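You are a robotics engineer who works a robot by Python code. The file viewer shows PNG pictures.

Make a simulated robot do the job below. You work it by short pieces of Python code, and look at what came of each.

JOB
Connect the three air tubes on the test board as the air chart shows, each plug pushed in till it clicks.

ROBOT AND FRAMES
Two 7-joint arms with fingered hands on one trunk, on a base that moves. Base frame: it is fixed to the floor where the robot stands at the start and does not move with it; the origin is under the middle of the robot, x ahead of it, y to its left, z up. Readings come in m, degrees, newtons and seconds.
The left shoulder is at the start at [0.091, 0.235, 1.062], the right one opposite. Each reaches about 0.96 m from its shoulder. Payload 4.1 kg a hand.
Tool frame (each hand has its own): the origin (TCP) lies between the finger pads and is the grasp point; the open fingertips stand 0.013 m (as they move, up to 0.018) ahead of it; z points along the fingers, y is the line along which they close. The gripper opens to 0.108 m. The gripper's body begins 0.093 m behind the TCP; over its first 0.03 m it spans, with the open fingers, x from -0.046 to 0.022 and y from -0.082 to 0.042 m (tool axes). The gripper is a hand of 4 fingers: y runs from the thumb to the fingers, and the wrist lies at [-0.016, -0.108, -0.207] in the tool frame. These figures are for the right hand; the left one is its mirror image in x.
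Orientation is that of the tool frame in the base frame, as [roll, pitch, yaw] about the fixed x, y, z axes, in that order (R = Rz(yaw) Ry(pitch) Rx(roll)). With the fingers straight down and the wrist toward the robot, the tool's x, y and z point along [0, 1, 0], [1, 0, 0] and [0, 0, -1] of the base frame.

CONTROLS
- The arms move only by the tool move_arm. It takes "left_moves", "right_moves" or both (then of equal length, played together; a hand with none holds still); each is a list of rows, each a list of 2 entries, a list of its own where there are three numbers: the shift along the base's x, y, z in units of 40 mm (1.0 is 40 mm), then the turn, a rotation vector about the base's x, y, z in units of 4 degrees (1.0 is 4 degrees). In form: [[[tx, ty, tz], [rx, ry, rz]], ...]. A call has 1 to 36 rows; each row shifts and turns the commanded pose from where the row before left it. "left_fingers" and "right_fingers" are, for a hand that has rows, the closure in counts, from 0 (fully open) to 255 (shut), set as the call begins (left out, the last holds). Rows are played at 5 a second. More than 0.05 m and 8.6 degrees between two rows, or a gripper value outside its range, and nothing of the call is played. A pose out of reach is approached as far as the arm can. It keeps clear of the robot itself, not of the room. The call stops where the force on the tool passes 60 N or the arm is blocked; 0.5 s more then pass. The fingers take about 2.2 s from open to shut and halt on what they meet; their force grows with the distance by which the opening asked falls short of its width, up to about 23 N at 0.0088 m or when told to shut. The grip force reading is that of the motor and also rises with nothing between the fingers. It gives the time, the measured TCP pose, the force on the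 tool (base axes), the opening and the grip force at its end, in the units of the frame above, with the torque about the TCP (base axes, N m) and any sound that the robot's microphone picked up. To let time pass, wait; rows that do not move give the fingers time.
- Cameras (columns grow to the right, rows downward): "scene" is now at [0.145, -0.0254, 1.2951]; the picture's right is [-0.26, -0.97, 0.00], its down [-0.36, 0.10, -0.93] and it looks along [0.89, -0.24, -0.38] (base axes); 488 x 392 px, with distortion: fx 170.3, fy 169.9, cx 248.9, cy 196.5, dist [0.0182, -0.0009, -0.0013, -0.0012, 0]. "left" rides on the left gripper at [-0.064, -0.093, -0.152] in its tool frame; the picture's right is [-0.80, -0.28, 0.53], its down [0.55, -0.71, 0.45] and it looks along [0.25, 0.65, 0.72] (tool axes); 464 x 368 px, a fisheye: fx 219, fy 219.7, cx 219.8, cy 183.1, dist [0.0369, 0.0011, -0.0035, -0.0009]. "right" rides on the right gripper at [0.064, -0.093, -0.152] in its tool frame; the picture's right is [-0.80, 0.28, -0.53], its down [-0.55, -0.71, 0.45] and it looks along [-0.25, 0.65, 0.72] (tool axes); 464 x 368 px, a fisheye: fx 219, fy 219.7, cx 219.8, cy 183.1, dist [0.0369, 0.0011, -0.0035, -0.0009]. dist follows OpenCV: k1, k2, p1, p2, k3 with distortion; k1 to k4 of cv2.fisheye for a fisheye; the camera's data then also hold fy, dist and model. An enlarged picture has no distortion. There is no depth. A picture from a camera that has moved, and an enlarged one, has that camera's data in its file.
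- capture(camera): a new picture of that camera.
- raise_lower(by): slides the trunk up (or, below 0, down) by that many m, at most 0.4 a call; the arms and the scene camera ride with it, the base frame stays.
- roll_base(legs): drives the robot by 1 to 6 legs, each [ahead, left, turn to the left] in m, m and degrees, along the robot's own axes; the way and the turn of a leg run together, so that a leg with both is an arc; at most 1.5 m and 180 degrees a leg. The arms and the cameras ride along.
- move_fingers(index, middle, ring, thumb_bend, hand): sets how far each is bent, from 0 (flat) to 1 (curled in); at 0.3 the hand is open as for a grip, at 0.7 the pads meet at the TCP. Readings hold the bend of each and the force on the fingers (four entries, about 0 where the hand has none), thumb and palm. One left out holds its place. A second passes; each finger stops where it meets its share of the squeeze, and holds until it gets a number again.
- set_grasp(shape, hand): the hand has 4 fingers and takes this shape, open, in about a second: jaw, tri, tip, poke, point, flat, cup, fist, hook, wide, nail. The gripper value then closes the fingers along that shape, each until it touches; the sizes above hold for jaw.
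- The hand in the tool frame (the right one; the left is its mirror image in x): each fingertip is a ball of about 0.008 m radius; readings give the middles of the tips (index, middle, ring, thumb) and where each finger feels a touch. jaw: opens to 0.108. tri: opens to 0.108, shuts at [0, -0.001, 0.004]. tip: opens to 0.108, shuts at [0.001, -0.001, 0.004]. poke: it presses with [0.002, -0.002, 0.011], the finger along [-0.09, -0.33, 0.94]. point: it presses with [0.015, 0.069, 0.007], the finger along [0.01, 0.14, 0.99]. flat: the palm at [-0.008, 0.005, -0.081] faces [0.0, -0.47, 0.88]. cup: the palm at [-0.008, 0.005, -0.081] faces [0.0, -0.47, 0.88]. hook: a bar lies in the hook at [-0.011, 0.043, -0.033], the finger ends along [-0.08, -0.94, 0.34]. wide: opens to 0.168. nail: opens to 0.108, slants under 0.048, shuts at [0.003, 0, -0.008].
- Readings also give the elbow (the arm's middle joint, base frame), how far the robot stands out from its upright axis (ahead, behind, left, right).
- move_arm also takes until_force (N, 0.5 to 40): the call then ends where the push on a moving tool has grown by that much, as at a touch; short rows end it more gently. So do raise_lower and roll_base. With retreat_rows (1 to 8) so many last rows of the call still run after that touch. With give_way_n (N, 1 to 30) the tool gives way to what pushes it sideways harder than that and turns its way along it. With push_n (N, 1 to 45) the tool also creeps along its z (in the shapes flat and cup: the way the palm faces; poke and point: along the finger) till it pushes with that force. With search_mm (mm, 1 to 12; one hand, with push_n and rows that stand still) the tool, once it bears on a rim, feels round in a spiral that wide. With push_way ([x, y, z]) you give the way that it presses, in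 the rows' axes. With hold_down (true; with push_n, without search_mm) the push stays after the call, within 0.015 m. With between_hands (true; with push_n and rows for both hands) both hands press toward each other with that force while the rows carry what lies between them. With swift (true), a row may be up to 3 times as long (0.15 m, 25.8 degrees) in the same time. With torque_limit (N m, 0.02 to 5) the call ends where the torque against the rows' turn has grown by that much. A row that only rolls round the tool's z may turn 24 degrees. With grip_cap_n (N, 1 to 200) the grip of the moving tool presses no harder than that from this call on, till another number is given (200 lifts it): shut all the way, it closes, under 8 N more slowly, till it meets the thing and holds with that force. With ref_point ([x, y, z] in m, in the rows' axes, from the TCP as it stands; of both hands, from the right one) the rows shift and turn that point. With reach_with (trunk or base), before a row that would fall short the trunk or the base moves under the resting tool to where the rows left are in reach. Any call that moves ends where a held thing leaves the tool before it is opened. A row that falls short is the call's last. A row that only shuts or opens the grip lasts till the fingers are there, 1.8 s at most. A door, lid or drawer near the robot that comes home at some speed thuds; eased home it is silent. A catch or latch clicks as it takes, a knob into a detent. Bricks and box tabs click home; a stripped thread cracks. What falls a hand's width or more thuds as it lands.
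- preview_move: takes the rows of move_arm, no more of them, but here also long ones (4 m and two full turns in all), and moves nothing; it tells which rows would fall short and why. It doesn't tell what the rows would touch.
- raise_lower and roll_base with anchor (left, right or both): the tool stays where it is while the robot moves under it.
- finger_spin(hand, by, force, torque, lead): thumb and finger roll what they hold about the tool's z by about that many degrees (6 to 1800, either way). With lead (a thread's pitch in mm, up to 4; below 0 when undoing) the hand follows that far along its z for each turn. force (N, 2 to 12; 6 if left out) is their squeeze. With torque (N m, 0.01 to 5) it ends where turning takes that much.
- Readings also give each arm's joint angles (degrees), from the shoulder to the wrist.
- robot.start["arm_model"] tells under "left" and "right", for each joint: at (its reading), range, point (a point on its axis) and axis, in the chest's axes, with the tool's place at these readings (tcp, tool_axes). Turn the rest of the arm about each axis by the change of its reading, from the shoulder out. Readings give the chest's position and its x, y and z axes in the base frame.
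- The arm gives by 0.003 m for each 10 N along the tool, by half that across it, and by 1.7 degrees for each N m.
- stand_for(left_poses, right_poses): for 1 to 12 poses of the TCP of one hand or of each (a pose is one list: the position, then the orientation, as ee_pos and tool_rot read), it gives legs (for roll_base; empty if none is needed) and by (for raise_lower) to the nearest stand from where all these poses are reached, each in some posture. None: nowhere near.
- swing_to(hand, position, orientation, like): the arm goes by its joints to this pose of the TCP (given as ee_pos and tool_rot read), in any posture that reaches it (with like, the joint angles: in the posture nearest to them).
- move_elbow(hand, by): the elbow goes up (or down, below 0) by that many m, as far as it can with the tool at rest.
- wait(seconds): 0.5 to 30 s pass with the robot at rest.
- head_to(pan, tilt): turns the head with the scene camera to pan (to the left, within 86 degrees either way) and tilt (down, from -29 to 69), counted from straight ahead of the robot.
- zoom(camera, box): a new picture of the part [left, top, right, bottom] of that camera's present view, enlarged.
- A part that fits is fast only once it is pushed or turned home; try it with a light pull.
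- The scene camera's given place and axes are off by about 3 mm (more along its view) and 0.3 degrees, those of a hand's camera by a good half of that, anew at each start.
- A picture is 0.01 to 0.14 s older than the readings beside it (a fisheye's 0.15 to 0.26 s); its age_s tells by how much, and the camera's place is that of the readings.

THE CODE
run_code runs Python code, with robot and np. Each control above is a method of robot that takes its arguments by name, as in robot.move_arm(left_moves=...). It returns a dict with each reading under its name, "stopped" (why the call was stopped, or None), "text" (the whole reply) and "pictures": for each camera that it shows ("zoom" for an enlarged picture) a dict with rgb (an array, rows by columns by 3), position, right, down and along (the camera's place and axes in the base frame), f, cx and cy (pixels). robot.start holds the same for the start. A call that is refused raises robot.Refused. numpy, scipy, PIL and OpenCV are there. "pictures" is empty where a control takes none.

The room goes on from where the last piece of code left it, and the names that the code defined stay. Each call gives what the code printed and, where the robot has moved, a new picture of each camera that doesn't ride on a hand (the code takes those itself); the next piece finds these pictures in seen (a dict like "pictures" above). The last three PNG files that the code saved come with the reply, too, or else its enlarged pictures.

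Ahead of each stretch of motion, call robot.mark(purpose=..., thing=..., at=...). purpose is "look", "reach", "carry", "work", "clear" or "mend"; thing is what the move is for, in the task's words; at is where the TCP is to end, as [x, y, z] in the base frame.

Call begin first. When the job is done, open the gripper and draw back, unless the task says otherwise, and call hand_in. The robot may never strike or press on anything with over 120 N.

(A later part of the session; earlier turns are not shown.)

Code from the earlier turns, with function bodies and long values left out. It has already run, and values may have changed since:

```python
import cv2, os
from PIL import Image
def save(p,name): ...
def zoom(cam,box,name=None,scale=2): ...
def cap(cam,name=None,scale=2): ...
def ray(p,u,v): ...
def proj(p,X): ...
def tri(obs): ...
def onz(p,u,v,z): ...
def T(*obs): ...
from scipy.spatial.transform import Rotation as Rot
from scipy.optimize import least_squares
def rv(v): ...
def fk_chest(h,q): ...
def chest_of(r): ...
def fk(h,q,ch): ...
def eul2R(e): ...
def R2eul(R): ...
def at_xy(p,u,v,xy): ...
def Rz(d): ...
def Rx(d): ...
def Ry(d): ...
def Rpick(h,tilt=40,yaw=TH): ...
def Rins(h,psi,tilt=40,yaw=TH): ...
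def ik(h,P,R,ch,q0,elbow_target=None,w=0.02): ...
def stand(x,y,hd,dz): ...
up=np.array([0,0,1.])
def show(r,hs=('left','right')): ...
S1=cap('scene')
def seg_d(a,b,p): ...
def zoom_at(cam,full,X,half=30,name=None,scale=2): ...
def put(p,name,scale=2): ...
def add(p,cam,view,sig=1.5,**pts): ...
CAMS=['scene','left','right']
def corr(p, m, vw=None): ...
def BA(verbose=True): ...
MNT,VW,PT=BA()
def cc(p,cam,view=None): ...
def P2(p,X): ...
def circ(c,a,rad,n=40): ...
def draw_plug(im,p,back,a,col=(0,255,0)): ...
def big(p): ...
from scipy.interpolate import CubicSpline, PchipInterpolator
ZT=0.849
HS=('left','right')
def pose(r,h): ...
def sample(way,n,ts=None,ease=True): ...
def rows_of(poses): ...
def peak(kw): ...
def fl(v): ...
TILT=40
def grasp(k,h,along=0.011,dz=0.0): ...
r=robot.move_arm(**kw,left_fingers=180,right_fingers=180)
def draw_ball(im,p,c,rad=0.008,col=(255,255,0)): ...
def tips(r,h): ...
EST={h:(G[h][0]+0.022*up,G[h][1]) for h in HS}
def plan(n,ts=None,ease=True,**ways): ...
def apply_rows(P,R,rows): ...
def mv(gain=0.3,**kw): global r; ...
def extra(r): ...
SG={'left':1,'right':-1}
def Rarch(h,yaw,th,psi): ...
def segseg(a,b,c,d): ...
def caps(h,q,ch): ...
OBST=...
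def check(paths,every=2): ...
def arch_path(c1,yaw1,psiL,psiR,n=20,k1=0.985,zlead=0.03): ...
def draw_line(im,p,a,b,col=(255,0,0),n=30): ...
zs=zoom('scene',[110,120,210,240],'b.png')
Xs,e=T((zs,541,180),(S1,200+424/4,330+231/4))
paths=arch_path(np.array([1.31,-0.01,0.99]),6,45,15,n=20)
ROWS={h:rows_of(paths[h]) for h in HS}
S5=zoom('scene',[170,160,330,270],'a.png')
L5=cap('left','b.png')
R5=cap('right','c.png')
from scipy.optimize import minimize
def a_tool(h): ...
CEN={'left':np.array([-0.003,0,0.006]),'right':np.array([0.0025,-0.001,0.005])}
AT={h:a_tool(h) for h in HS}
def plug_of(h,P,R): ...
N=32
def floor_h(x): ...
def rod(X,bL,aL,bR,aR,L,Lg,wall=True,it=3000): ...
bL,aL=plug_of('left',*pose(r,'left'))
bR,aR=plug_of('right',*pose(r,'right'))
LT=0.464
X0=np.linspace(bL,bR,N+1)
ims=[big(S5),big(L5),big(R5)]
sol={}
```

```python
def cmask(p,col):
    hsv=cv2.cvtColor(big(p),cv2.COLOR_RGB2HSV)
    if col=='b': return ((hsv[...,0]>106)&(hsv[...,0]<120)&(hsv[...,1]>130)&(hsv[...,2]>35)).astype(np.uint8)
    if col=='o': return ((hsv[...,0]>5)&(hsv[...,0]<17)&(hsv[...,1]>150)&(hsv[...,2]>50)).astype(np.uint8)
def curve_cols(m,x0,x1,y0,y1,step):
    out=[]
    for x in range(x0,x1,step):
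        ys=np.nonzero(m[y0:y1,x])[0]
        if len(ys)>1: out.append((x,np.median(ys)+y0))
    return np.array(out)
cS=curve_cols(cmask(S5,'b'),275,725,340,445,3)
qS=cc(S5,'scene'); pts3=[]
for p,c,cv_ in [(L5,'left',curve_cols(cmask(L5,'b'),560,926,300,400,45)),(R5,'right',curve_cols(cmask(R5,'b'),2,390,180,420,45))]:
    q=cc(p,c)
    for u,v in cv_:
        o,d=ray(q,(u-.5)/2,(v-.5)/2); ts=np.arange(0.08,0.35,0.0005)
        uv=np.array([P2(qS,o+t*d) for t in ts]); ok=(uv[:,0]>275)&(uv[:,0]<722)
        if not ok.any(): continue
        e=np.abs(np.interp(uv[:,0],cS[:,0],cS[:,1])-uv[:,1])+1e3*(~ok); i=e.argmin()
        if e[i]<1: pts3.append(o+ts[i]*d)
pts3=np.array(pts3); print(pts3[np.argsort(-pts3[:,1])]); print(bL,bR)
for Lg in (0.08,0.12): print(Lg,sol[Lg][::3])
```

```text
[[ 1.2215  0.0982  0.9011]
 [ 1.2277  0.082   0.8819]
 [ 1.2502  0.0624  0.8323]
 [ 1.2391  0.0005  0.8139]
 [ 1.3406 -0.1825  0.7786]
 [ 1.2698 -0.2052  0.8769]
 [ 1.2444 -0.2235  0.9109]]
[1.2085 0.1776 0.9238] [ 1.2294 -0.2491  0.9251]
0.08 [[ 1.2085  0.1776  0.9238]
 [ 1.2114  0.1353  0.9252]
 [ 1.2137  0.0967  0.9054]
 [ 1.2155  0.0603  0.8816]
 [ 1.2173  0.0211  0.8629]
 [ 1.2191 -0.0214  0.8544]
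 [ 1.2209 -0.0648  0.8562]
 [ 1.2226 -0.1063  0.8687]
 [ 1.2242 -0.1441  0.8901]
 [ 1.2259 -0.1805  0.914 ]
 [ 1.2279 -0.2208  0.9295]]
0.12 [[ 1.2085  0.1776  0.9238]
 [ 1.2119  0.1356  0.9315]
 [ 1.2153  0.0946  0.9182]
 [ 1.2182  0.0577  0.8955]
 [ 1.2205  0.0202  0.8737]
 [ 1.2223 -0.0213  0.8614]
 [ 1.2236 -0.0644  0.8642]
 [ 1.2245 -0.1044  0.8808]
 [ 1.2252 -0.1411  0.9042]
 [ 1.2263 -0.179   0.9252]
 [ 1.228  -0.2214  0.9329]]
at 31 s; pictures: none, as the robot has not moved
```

```python
def rod(X,bL,aL,bR,aR,L,Lg,fx=0.0,it=3000):
    l=L/N
    def full(x): return np.vstack([bL+aL*l,bL,x.reshape(-1,3),bR,bR+aR*l])
    wts=np.ones(N+1); wts[0]=wts[-1]=2
    def f(x):
        Y=full(x*l); e=np.diff(Y,axis=0); n=np.linalg.norm(e,axis=1); t=e/n[:,None]
        dt=np.diff(t,axis=0); E=0.5*(wts[:,None]*dt**2).sum()
        gt=np.zeros_like(t); gt[1:]+=wts[:,None]*dt; gt[:-1]-=wts[:,None]*dt
        ge=(gt-(gt*t).sum(1)[:,None]*t)/n[:,None]
        st_=(n-l)/l; E+=0.5*30*(st_**2).sum(); ge+=30*st_[:,None]*t/l
        g=np.zeros_like(Y); g[1:]+=ge; g[:-1]-=ge
        w=l*l/Lg**3; E+=w*Y[:,2].sum(); g[:,2]+=w
        m=N//2+1; E+=0.5*fx*0 ; E-=fx*Y[m,0]; g[m,0]-=fx
        pen=np.minimum(Y[:,2]-(ZT+0.004),0); E+=0.5*5*(pen**2).sum()/l**2; g[:,2]+=5*pen/l**2
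        pw=np.maximum(Y[:,0]-(1.478-0.1*Y[:,1]),0); E+=0.5*5*(pw**2).sum()/l**2; g[:,0]+=5*pw/l**2
        return E,(g[2:-2]*l).ravel()
    s=minimize(f,X[1:-1].ravel()/l,jac=True,method='L-BFGS-B',options=dict(maxiter=it,ftol=1e-15,gtol=1e-8))
    return full(s.x*l)[1:-1]
cL=curve_cols(cmask(L5,'b'),500,926,300,420,30); cR=curve_cols(cmask(R5,'b'),2,390,180,420,30)
data=[(qS,cS[::8],1.0),(cc(L5,'left'),cL,2.),(cc(R5,'right'),cR,2.)]
def pd(poly,pt):
    a=poly[:-1]; d=poly[1:]-a; u=np.clip(((pt-a)*d).sum(1)/(d*d).sum(1),0,1); q=a+u[:,None]*d; i=np.linalg.norm(q-pt,axis=1).argmin()
    return (d[i,0]*(pt[1]-q[i,1])-d[i,1]*(pt[0]-q[i,0]))/np.linalg.norm(d[i])
# free spline fit, for the shape itself
s_=np.linspace(0,1,7)
def shape(x):
    C=np.vstack([bL,x.reshape(5,3),bR]); cs=CubicSpline(s_,C,bc_type=((1,-aL*LT),(1,aR*LT))); return cs(np.linspace(0,1,61))
def fres(x):
    X=shape(x); out=[]
    for q,c,s in data:
        poly=np.array([P2(q,y) for y in X]); out+= [pd(poly,pt)/s for pt in c]
    n=np.linalg.norm(np.diff(X,axis=0),axis=1)
    return np.r_[out,(n-n.mean())/0.0005,(n.sum()-LT)/0.003]
x0=np.array([sol[0.12][int(round(N*k/6))] for k in range(1,6)]).ravel()
s=least_squares(fres,x0,x_scale=1e-3); Xf=shape(s.x); print(np.sqrt((s.fun**2).mean()),np.linalg.norm(np.diff(Xf,axis=0),axis=1).sum()); print(Xf[::5])
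```

```text
3.655127670399059 0.4873598790723597
[[ 1.2085  0.1776  0.9238]
 [ 1.2121  0.1398  0.9278]
 [ 1.2094  0.0982  0.917 ]
 [ 1.1933  0.0581  0.9074]
 [ 1.1817  0.0226  0.8947]
 [ 1.1917 -0.0076  0.8734]
 [ 1.2125 -0.0381  0.8544]
 [ 1.2295 -0.0741  0.8496]
 [ 1.2401 -0.1111  0.8585]
 [ 1.2445 -0.1444  0.8774]
 [ 1.2419 -0.1774  0.902 ]
 [ 1.2336 -0.2134  0.9246]
 [ 1.2294 -0.2491  0.9251]]
at 31 s; pictures: none, as the robot has not moved
```

```python
def simulate(paths,Lg,X,fx=0.0,pr=3):
    n=len(paths['left'])
    for i in range(n):
        bL,aL=plug_of('left',*paths['left'][i]); bR,aR=plug_of('right',*paths['right'][i])
        w=np.linspace(0,1,N+1)[:,None]; X=X+(1-w)*(bL-X[0])+w*(bR-X[-1])
        X=rod(X,bL,aL,bR,aR,LT,Lg,fx if i<3 else 0,it=1500)
        if i%pr==0 or i==n-1: print('  ',i,'mid rel',(X[N//2]-(bL+bR)/2).round(3),'zmax',X[:,2].max().round(3),'zmin',X[:,2].min().round(3))
    return X
def Rlean(h,yaw,th,psi,lean): return Rz(yaw)@Ry(lean)@Rz(-yaw)@Rarch(h,yaw,th,psi)
def tcp_for(h,tip,R): return tip-R@(CEN[h]+0.029*AT[h])
base={h:paths[h][8:] for h in HS}
fin={'left':(PT['OUT']+0.04*up,Rarch('left',6,90,45)),'right':(PT['P']+0.045*up,Rarch('right',6,90,15))}
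ext={h:base[h]+sample([base[h][-1],fin[h]],6)[1:] for h in HS}
for Lg in (0.09,0.12,0.16):
    print('Lg',Lg); simulate(ext,Lg,sol[0.12].copy(),fx=-0.05)
```

```text
Lg 0.09
   0 mid rel [-0.001 -0.    -0.07 ] zmax 0.931 zmin 0.855
   3 mid rel [ 0.001  0.    -0.087] zmax 0.964 zmin 0.865
   6 mid rel [ 0.085  0.007 -0.059] zmax 0.999 zmin 0.915
   9 mid rel [ 0.121  0.01  -0.009] zmax 1.031 zmin 0.982
   12 mid rel [0.128 0.011 0.004] zmax 1.044 zmin 0.999
   15 mid rel [ 0.132  0.019 -0.025] zmax 1.029 zmin 0.962
   18 mid rel [ 0.092  0.089 -0.052] zmax 1.016 zmin 0.922
Lg 0.12
   0 mid rel [-0.005 -0.    -0.064] zmax 0.934 zmin 0.862
   3 mid rel [-0.046 -0.003  0.098] zmax 1.049 zmin 0.951
   6 mid rel [0.    0.    0.134] zmax 1.109 zmin 0.974
   9 mid rel [0.    0.    0.148] zmax 1.14 zmin 0.991
   12 mid rel [-0.     0.     0.154] zmax 1.154 zmin 0.999
   15 mid rel [ 0.    -0.003  0.177] zmax 1.164 zmin 0.984
   18 mid rel [ 0.001 -0.008  0.19 ] zmax 1.164 zmin 0.969
Lg 0.16
   0 mid rel [ 0.048  0.002 -0.045] zmax 0.935 zmin 0.88
   3 mid rel [0.001 0.    0.111] zmax 1.062 zmin 0.951
   6 mid rel [0.    0.    0.135] zmax 1.109 zmin 0.974
   9 mid rel [0.    0.    0.149] zmax 1.141 zmin 0.991
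   12 mid rel [-0.     0.     0.155] zmax 1.155 zmin 0.999
   15 mid rel [ 0.    -0.002  0.178] zmax 1.165 zmin 0.984
   18 mid rel [ 0.001 -0.007  0.191] zmax 1.165 zmin 0.969
at 31 s; pictures: none, as the robot has not moved
```

```python
def smooth(x): x=np.clip(x,0,1); return x*x*(3-2*x)
def carry(tipL,tipR,psiL,psiR,th0,psi0,n=20,lean=22,ztop=1.0,e0=True):
    PL,PR=EST['left'][0],EST['right'][0]
    Rf={'left':Rarch('left',6,90,psiL),'right':Rarch('right',6,90,psiR)}
    Pf={'left':tcp_for('left',tipL,Rf['left']),'right':tcp_for('right',tipR,Rf['right'])}
    def mid(a,b): d=a-b; return (a+b)/2,np.degrees(np.arctan2(-d[0],d[1])),np.hypot(d[0],d[1])/2,d[2]/2
    c0,y0,h0,dz0=mid(PL,PR); c1,y1,h1,dz1=mid(Pf['left'],Pf['right'])
    def hs(th): t=np.radians(max(th,1e-3)); return 0.5*LT*0.975*np.sin(t)/t+0.011*np.cos(t)
    s=np.linspace(0,1,n+1); s=0.25*s+0.75*(0.5-0.5*np.cos(np.pi*s)); out={h:[] for h in HS}
    for u in s:
        w=PchipInterpolator([0,0.35,0.7,1],[0,0.48,0.9,1])(u); th=th0+(90-th0)*w
        half=hs(th)+(h0-hs(th0))*(1-smooth(u/0.2))+(h1-hs(90))*smooth((u-0.35)/0.65)
        c=c0+(c1-c0)*np.array([u**1.3,smooth((u-0.2)/0.8) if c1[1]>c0[1] else u,0])
        c[2]=PchipInterpolator([0,0.3,0.65,1],[c0[2],c0[2]+0.75*(ztop-c0[2]),ztop,c1[2]])(u)
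        yaw=y0+(y1-y0)*u; ln=lean*PchipInterpolator([0,0.18,0.45,1],[0,1,1,0])(u)
        for h,psi in (('left',psiL),('right',psiR)):
            e=Rot.from_matrix(EST[h][1]@Rarch(h,y0,th0,psi0[h]).T).as_rotvec()
            P=c+SG[h]*(half*(Rz(yaw)@[0,1,0])+(dz0+(dz1-dz0)*u)*up)
            out[h].append((P,rv(e*(1-u))@Rlean(h,y0+(6-y0)*u,th,psi0[h]+(psi-psi0[h])*w,ln)))
    return out
u8=0.25*0.4+0.75*(0.5-0.5*np.cos(np.pi*0.4)); w8=(u8-0.06)/0.94
paths=carry(PT['OUT']+0.018*up,PT['P']+0.03*up,47,10,90*w8,{'left':45*w8,'right':15*w8},n=20)
check(paths,2)
kw={h+'_moves':rows_of(paths[h]) for h in HS}; print(peak(kw)); print(robot.preview_move(**kw)['text'])
for Lg in (0.09,0.12):
    print('Lg',Lg); simulate(paths,Lg,sol[0.12].copy(),fx=-0.05)
```

```text
2 arms 0.176 wrist-cam | L 0.069 wrist-post | R 0.101 upper-pole [ 20.  14. -15. 105. -10. -87.  30.] [ 69.  47. -91. 104.  36. -68.  86.]
4 arms 0.193 wrist-cam | L 0.062 hand-shelf | R 0.119 upper-pole [ 26.  12. -10. 102.  -3. -97.  30.] [ 72.  47. -86.  98.  56. -65.  76.]
6 arms 0.213 wrist-cam | L 0.059 hand-shelf | R 0.120 upper-pole [  29.   10.   -5.  101.   -2. -100.   35.] [ 72.  48. -82.  95.  65. -62.  73.]
8 arms 0.229 wrist-cam | L 0.050 hand-shelf | R 0.116 upper-pole [ 30.   7.  -0. 101.  -3. -97.  42.] [ 70.  47. -78.  92.  69. -57.  75.]
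10 arms 0.221 wrist-cam | L 0.040 hand-shelf | R 0.117 upper-pole [ 31.   5.   5. 100.  -4. -94.  51.] [ 69.  42. -74.  88.  70. -51.  80.]
12 arms 0.185 wrist-cam | L 0.037 hand-shelf | R 0.121 upper-plate [ 32.   2.   8.  97.  -6. -88.  59.] [ 67.  35. -72.  83.  63. -45.  88.]
14 arms 0.147 wrist-cam | L 0.034 hand-shelf | R 0.127 upper-plate [ 32.   1.  10.  95.  -7. -79.  63.] [ 65.  27. -71.  76.  54. -39.  93.]
16 arms 0.122 fing-fing | L 0.027 wrist-shelf | R 0.138 upper-plate [ 30.  -0.  11.  92.  -8. -69.  66.] [ 64.  20. -69.  68.  46. -32.  95.]
18 arms 0.107 fing-fing | L 0.016 wrist-shelf | R 0.148 upper-plate [ 29.  -1.  11.  89.  -9. -61.  67.] [ 62.  17. -68.  62.  39. -27.  96.]
20 arms 0.105 fing-fing | L 0.012 wrist-shelf | R 0.151 upper-lever [ 29.  -1.  11.  87.  -9. -55.  68.] [ 61.  15. -67.  59.  36. -23.  95.]
{'left_moves': (np.float64(12.4), np.float64(7.2)), 'right_moves': (np.float64(38.3), np.float64(6.5))}
every row is in reach
left fingertips at the last pose, as now bent (base frame): [[1.361, 0.19, 0.974], [1.306, 0.215, 1.011], [1.291, 0.225, 1.002], [1.346, 0.174, 0.975]]
right fingertips at the last pose, as now bent (base frame): [[1.381, 0.035, 0.973], [1.364, -0.022, 1.009], [1.362, -0.039, 1.0], [1.358, 0.035, 0.973]]
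Lg 0.09
   0 mid rel [-0.001 -0.    -0.07 ] zmax 0.931 zmin 0.855
   3 mid rel [ 0.017  0.001 -0.074] zmax 0.953 zmin 0.871
   6 mid rel [ 0.05   0.003 -0.074] zmax 0.988 zmin 0.902
   9 mid rel [ 0.094  0.008 -0.062] zmax 1.015 zmin 0.935
   12 mid rel [ 0.137  0.013 -0.046] zmax 1.033 zmin 0.961
   15 mid rel [ 0.133  0.017 -0.056] zmax 1.033 zmin 0.946
   18 mid rel [ 0.105  0.063 -0.061] zmax 1.027 zmin 0.93
   20 mid rel [ 0.095  0.082 -0.052] zmax 1.025 zmin 0.934
Lg 0.12
   0 mid rel [-0.005 -0.    -0.064] zmax 0.933 zmin 0.861
   3 mid rel [ 0.073  0.004 -0.026] zmax 0.96 zmin 0.919
   6 mid rel [0.098 0.007 0.022] zmax 1.007 zmin 0.976
   9 mid rel [0.11  0.009 0.064] zmax 1.061 zmin 0.997
   12 mid rel [0.128 0.012 0.102] zmax 1.11 zmin 1.007
   15 mid rel [0.111 0.01  0.143] zmax 1.145 zmin 1.002
   18 mid rel [0.048 0.003 0.182] zmax 1.172 zmin 0.99
   20 mid rel [-0.003 -0.003  0.189] zmax 1.174 zmin 0.984
at 32 s; pictures: scene
```

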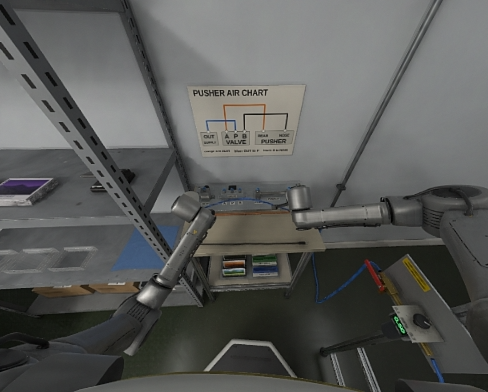

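```python
S5=zoom('scene',[170,160,330,270],'a.png'); L5=cap('left','b.png'); R5=cap('right','c.png')
for psiL in (55,):
    paths=carry(PT['OUT']+0.018*up,PT['P']+0.03*up,psiL,10,90*w8,{'left':45*w8,'right':15*w8},n=18,lean=0,ztop=0.995)
    check(paths,2)
```

```text
2 arms 0.181 wrist-cam | L 0.061 wrist-post | R 0.084 upper-pole [ 16.  13. -16. 107. -16. -78.  34.] [ 66.  48. -91. 107.  25. -69.  92.]
4 arms 0.201 wrist-cam | L 0.052 wrist-post | R 0.079 upper-pole [ 15.  11. -13. 109. -15. -76.  38.] [ 65.  51. -88. 107.  26. -62.  93.]
6 arms 0.219 wrist-cam | L 0.047 wrist-post | R 0.072 upper-pole [ 16.   7.  -9. 109. -16. -72.  45.] [ 63.  52. -83. 106.  28. -53.  95.]
8 arms 0.223 wrist-cam | L 0.037 wrist-post | R 0.064 upper-pole [ 17.   3.  -3. 108. -16. -68.  54.] [ 61.  49. -79. 101.  30. -44.  99.]
10 arms 0.188 wrist-cam | L 0.041 wrist-post | R 0.068 upper-pole [ 19.  -2.   3. 104. -18. -64.  64.] [ 59.  40. -74.  92.  29. -37. 103.]
12 arms 0.140 wrist-cam | L 0.042 wrist-shelf | R 0.078 upper-plate [ 23.  -4.   7.  98. -19. -61.  71.] [ 59.  30. -71.  82.  28. -32. 106.]
14 arms 0.107 wrist-cam | L 0.041 wrist-shelf | R 0.114 upper-plate [ 26.  -4.   9.  93. -20. -59.  75.] [ 60.  22. -71.  71.  29. -28. 105.]
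16 arms 0.095 wrist-cam | L 0.041 wrist-shelf | R 0.142 upper-plate [ 28.  -4.  10.  88. -21. -56.  77.] [ 62.  18. -71.  63.  32. -23. 103.]
18 arms 0.094 wrist-cam | L 0.041 wrist-shelf | R 0.155 upper-plate [ 29.  -4.  11.  86. -21. -55.  78.] [ 63.  16. -73.  59.  35. -21. 102.]
at 32 s; pictures: a.png, b.png, c.png
```

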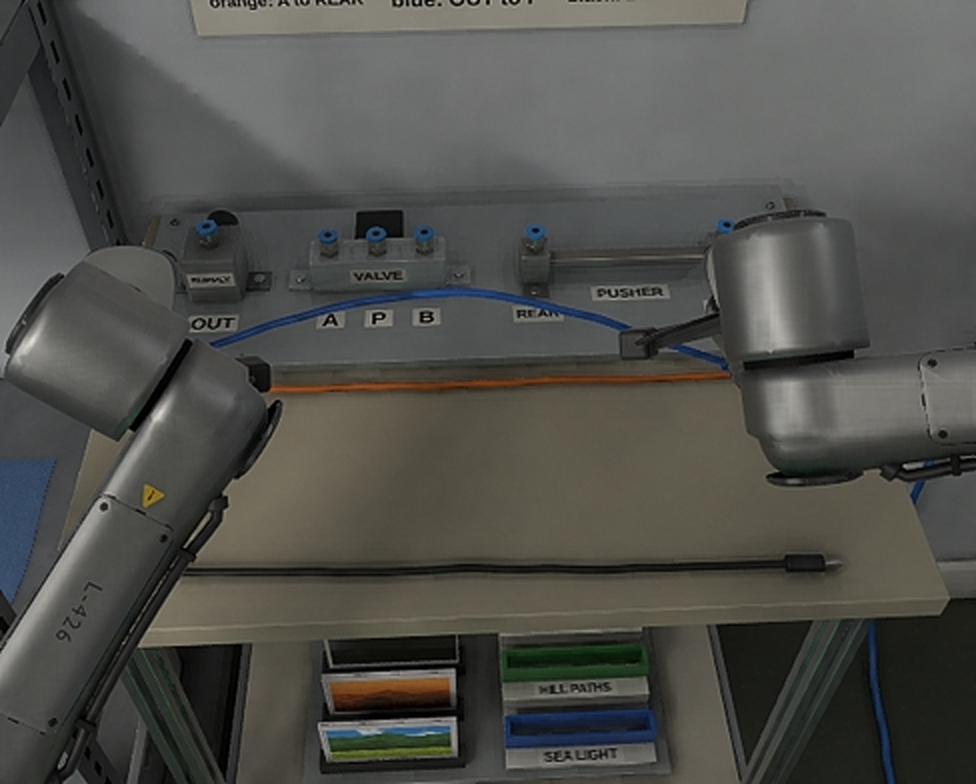

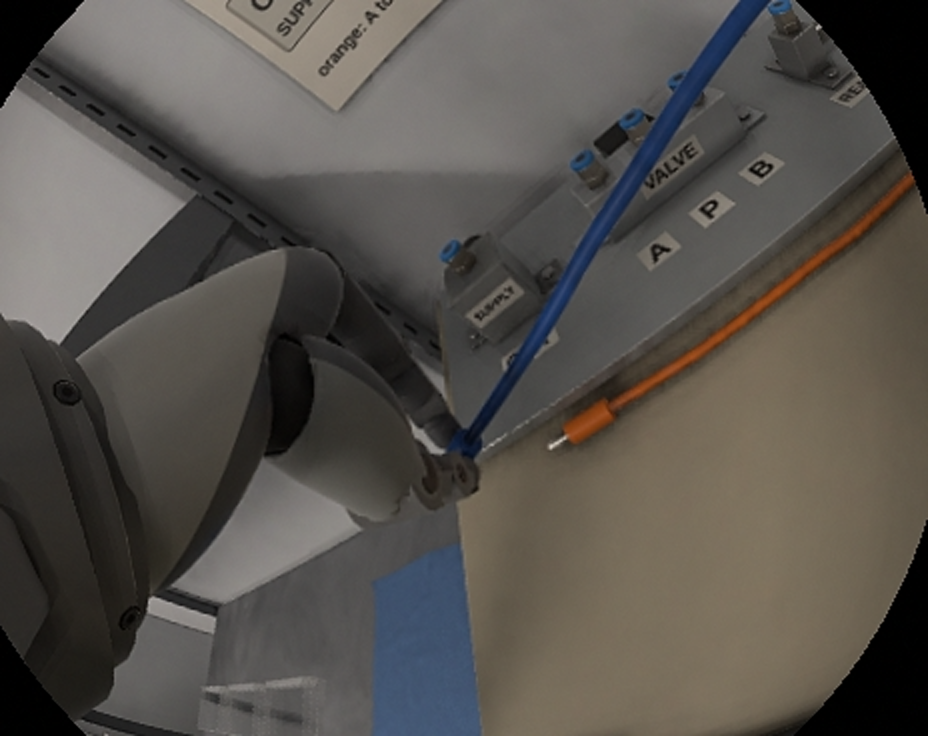

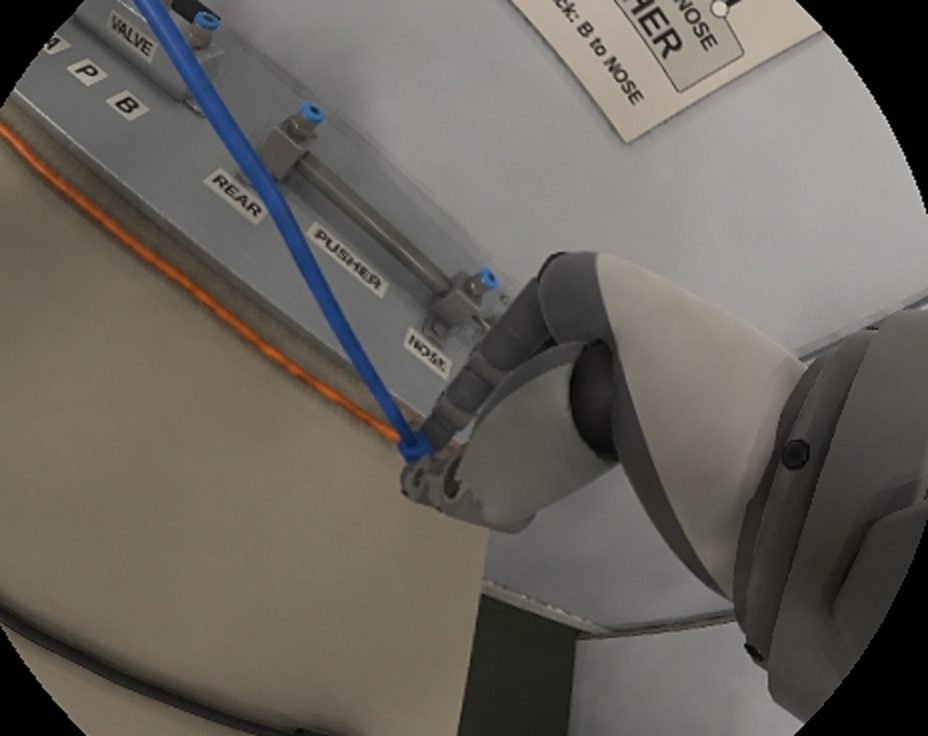

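```python
kw={h+'_moves':rows_of(paths[h]) for h in HS}; print(peak(kw)); print(robot.preview_move(**kw)['text'].split('\n')[0])
robot.mark(purpose='carry',thing='blue tube to OUT and P',at=fl(paths['left'][-1][0]))
mv(**kw); show(r); extra(r)
for h in HS: print(r[h+'_touch'],r[h+'_ft_torque'])
S6=cap('scene'); L6=cap('left','b.png'); R6=cap('right','c.png')
S6a=zoom('scene',[180,150,270,225],'a.png')
```

```text
{'left_moves': (np.float64(13.7), np.float64(8.3)), 'right_moves': (np.float64(42.6), np.float64(6.9))}
every row is in reach
left meas-cmd mm [-45.2  -3.7  16. ] deg [ 4.4   0.4  -2.92]
right meas-cmd mm [-41.3 -58.6  20.5] deg [-4.11 -0.07  0.23]
t 35.4 stopped stopped in row 14 (right hand): the held thing left the tool; the commanded pose is now the measured one base [0.5595, -0.1026, 0.0] chest [0.5634, -0.1019, 1.3067]
left [1.3051, 0.1803, 0.9936] [174.7, 47.3, 144.1] F [0.3, -0.9, 0.0] w 0.0051 g 10.2 
   q [21.0, 13.0, -10.4, 98.7, -14.7, -64.8, 93.1] elb [0.7985, 0.2091, 0.9706] ff [9.5, 0.1, 0.0, 0.1, 9.6, 0.1]
right [1.3305, -0.0272, 0.995] [179.5, -45.9, 86.6] F [-0.6, -0.8, 0.2] w 0.0002 g 16.3 
   q [59.5, 28.3, -70.5, 80.4, 29.0, -32.2, 104.8] elb [0.9826, -0.4372, 1.155] ff [0.0, 0.0, 0.1, 0.1, 0.0, 0.0]
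["left joints allow a turn about the tool's z of: [360.0, -170.0]", "right joints allow a turn about the tool's z of: [100.0, -80.0]", 'stopped in row 14 (right hand): the held thing left the tool; the commanded pose is now the measured one']
[[-0.0022, 0.0063, 0.0065], None, None, [-0.0022, -0.0061, 0.0057]] [0.05, -0.01, 0.03]
Traceback (most recent call last):
  File "code40", line 5, in <module>
    for h in HS: print(r[h+'_touch'],r[h+'_ft_torque'])
                       ~^^^^^^^^^^^^
KeyError: 'right_touch'
at 35 s; pictures: scene
```

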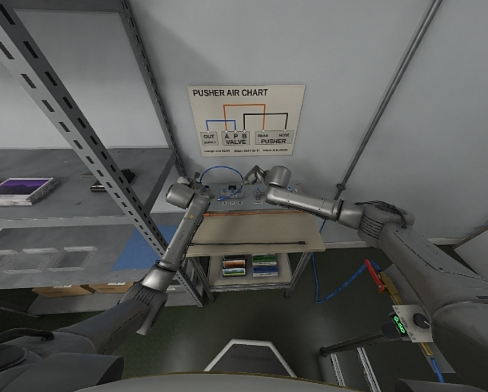

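```python
S6=cap('scene'); L6=cap('left','b.png'); R6=cap('right','c.png')
S6a=zoom('scene',[180,150,280,230],'a.png')
print(r['text'])
```

```text
t: 35.4
left_ee_pos: [1.3051, 0.1803, 0.9936]
left_tool_rot: [174.7, 47.3, 144.1]
left_wrist_force: [0.3, -0.9, 0.0]
left_ft_torque: [0.05, -0.01, 0.03]
left_gripper_width: 0.0051
left_grip_force: 10.2
left_shape: tip
left_bend: [0.66, 1.0, 1.0, 0.67]
left_finger forces: [9.5, 0.1, 0.0, 0.1, 9.6, 0.1]
left_fingertips: [[-0.0004, 0.01, 0.0056], [0.0097, -0.0032, -0.0639], [0.0269, -0.0042, -0.0708], [-0.0008, -0.0106, 0.003]]
left_touch: [[-0.0022, 0.0063, 0.0065], -, -, [-0.0022, -0.0061, 0.0057]]
left_joint angles: [21.0, 13.0, -10.4, 98.7, -14.7, -64.8, 93.1]
left_elbow: [0.7985, 0.2091, 0.9706]
right_ee_pos: [1.3305, -0.0272, 0.995]
right_tool_rot: [179.5, -45.9, 86.6]
right_wrist_force: [-0.6, -0.8, 0.2]
right_ft_torque: [0.01, 0.03, -0.01]
right_gripper_width: 0.0002
right_grip_force: 16.3
right_shape: tip
right_bend: [0.68, 0.93, 0.95, 0.7]
right_finger forces: [0.0, 0.0, 0.1, 0.1, 0.0, 0.0]
right_fingertips: [[0.0014, 0.0057, 0.0052], [-0.0086, -0.0057, -0.0507], [-0.0277, -0.0078, -0.0605], [0.0014, -0.0093, 0.004]]
right_joint angles: [59.5, 28.3, -70.5, 80.4, 29.0, -32.2, 104.8]
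right_elbow: [0.9826, -0.4372, 1.155]
left joints allow a turn about the tool's z of: [360.0, -170.0]
right joints allow a turn about the tool's z of: [100.0, -80.0]
trunk travel left (down, up): [-0.814, 0.126]
robot x, y, heading: [0.5595, -0.1026, 0.0]
stands out: [0.814, 0.289, 0.376, 0.405]
chest position: [0.5634, -0.1019, 1.3067]
chest axes: [[1.0, 0.0017, -0.0033], [-0.0017, 1.0, 0.0008], [0.0033, -0.0008, 1.0]]
head pan, tilt: [3.1, 44.0]
stopped in row 14 (right hand): the held thing left the tool; the commanded pose is now the measured one
at 37 s; pictures: b.png, c.png, a.png
```

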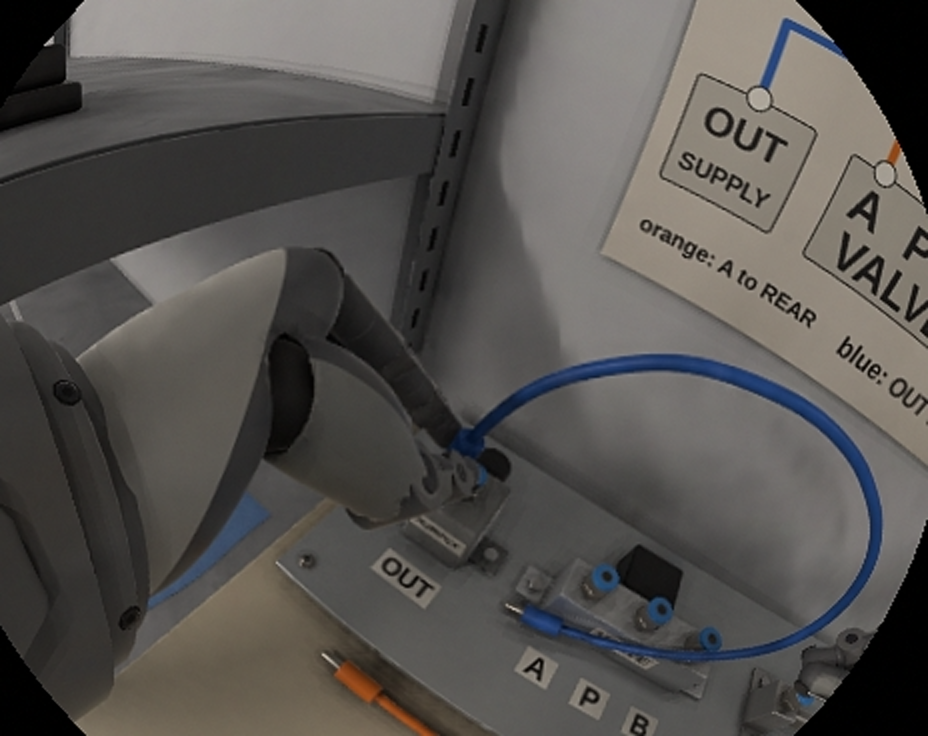

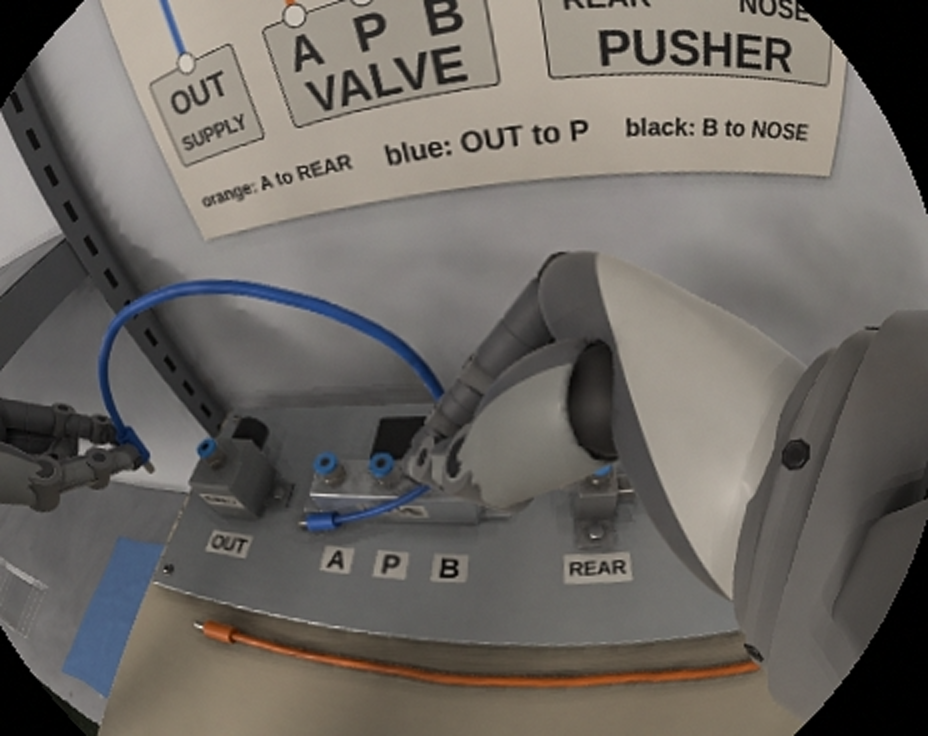

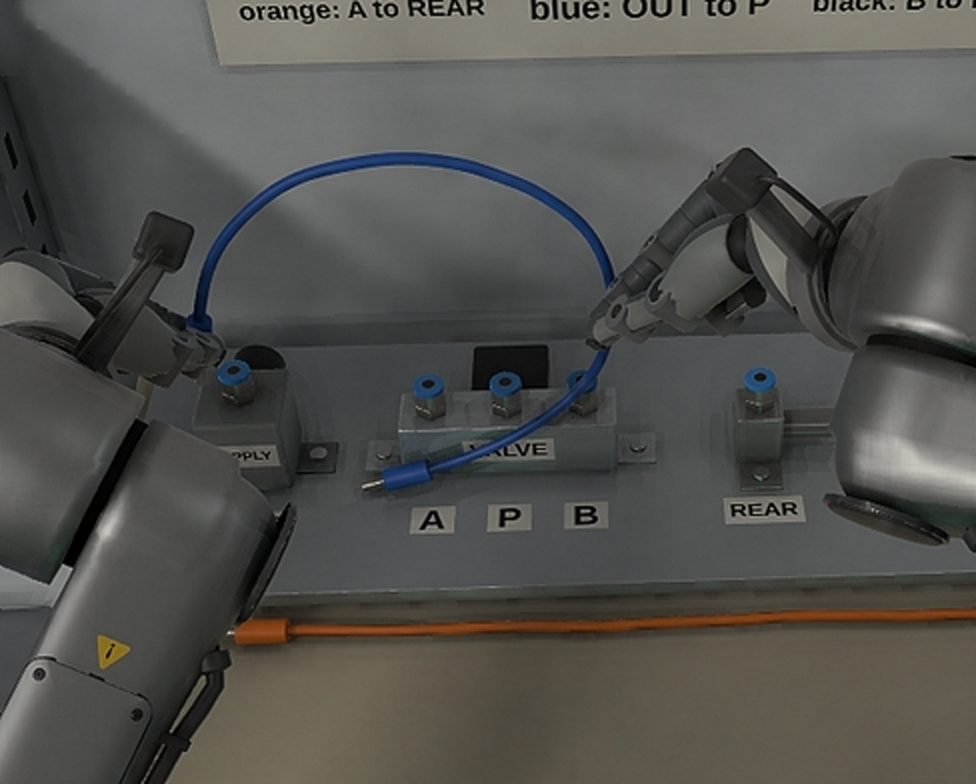

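```python
R6a=zoom('right',[35,195,115,255],'a.png'); L6a=zoom('left',[195,190,275,270],'b.png'); S6b=zoom('scene',[185,170,225,202],'c.png')
r6=r
```

```text
at 37 s; pictures: a.png, b.png, c.png
```

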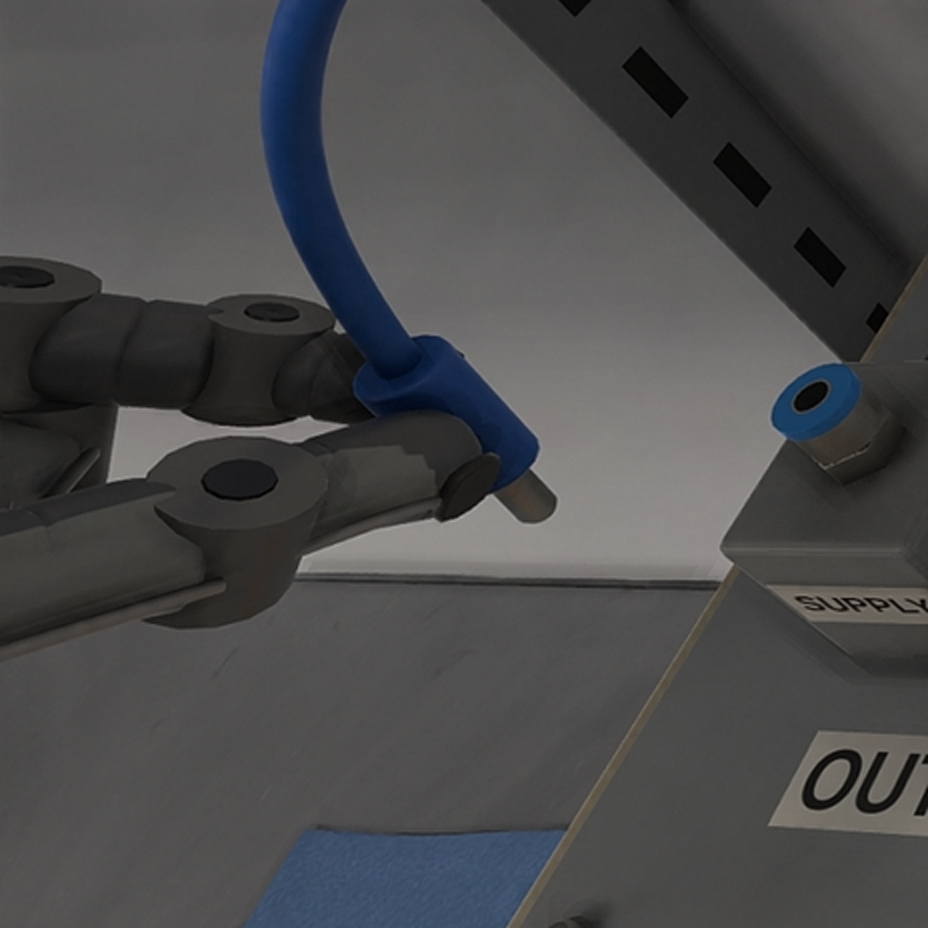

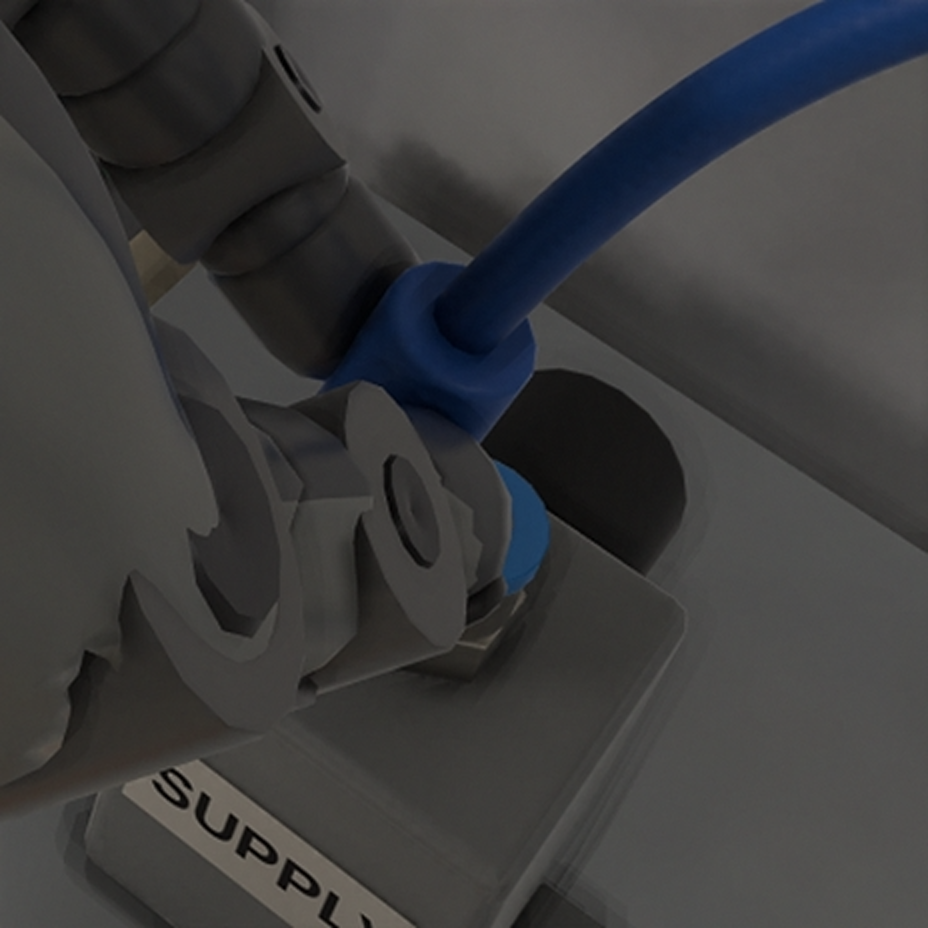

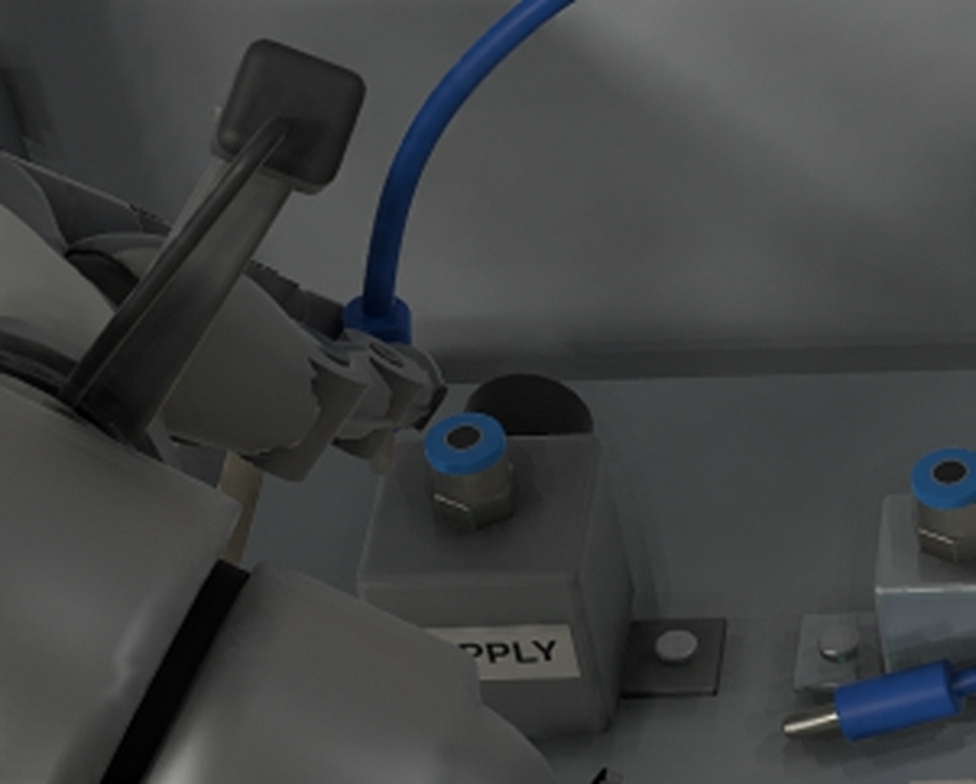

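```python
from scipy import ndimage as ndi
def hole(p,uv0,win=45):
    im=big(p); hsv=cv2.cvtColor(im,cv2.COLOR_RGB2HSV)
    m=(hsv[...,0]>95)&(hsv[...,0]<110)&(hsv[...,1]>110)&(hsv[...,2]>35)
    f=ndi.binary_fill_holes(m)&~m; lab,n=ndi.label(f); best=None
    for i in range(1,n+1):
        ys,xs=np.nonzero(lab==i)
        if len(xs)<15: continue
        c=np.array([xs.mean(),ys.mean()]); d=np.linalg.norm(c-uv0)
        if d<win and (best is None or d<best[0]): best=(d,c,len(xs))
    return None if best is None else best[1]
def local(p,cam,port,uv=None):
    # shift the camera across the line of sight so that the port's hole falls where it is seen
    q=cc(p,cam); pred=P2(q,PT[port]); uv=hole(p,pred) if uv is None else np.array(uv,float)
    o,d=ray(q,(uv[0]-.5)/2,(uv[1]-.5)/2); v=PT[port]-o; off=v-(v@d)*d
    print(cam,port,'hole',uv.round(1),'pred',pred.round(1),'shift mm',(off*1000).round(1))
    q=dict(q); q['position']=q['position']+off; return q
def fit_plug(obs,back0,a0,prior=(0.003,6)):
    # obs: (camera, s along the plug from the back face, u, v, sigma px)
    e1=np.cross(a0,[0.3,0.8,0.1]); e1/=np.linalg.norm(e1); e2=np.cross(a0,e1)
    def up_(x): a=a0+x[3]*e1+x[4]*e2; return back0+x[:3],a/np.linalg.norm(a)
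    def f(x):
        b,a=up_(x); return np.r_[np.ravel([(P2(q,b+s*a)-[u,v])/sg for q,s,u,v,sg in obs]),x[:3]/prior[0],x[3:]/np.radians(prior[1])]
    s=least_squares(f,np.zeros(5),x_scale=1e-3); print('res',s.fun.round(1)); return up_(s.x)
qR=local(R6a,'right','OUT'); qS=local(S6b,'scene','OUT'); qL=cc(L6a,'left')
b0,a0=plug_of('left',*pose(r,'left'))
b,a=fit_plug([(qR,0,400,368,3),(qR,0.0395,540,514,3),(qS,0,378,313,2),(qS,0.0395,382,470,2),(qL,0,468,333,12)],b0,a0)
print(b0,a0,'->',b,a,'tip',b+0.04*a)
P,R=pose(r,'left'); print('in tool: back',R.T@(b-P),'axis',R.T@a,AT['left'])
for p,q,n in [(R6a,qR,'a'),(S6b,qS,'b'),(L6a,qL,'c')]:
    im=big(p); draw_plug(im,q,b,a); Image.fromarray(im).save(n+'.png')
```

```text
right OUT hole [810.5 396. ] pred [805.4 393. ] shift mm [0.1 0.7 0.9]
scene OUT hole [463.1 436.9] pred [464.  436.1] shift mm [ 0.2 -0.2  0.1]
res [-0.  -0.1  0.2  0.3 -0.9 -0.9 -0.  -0.3  0.1  3.1  1.3 -0.5 -1.4 -1.  -0.4]
[1.3107 0.1761 1.0027] [-0.005   0.0769 -0.997 ] -> [1.3147 0.1747 0.9987] [-0.0857  0.1472 -0.9854] tip [1.3112 0.1806 0.9593]
in tool: back [-0.0112  0.0007  0.0047] axis [0.8298 0.0176 0.5578] [0.766  0.     0.6428]
at 37 s; pictures: a.png, b.png, c.png
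```

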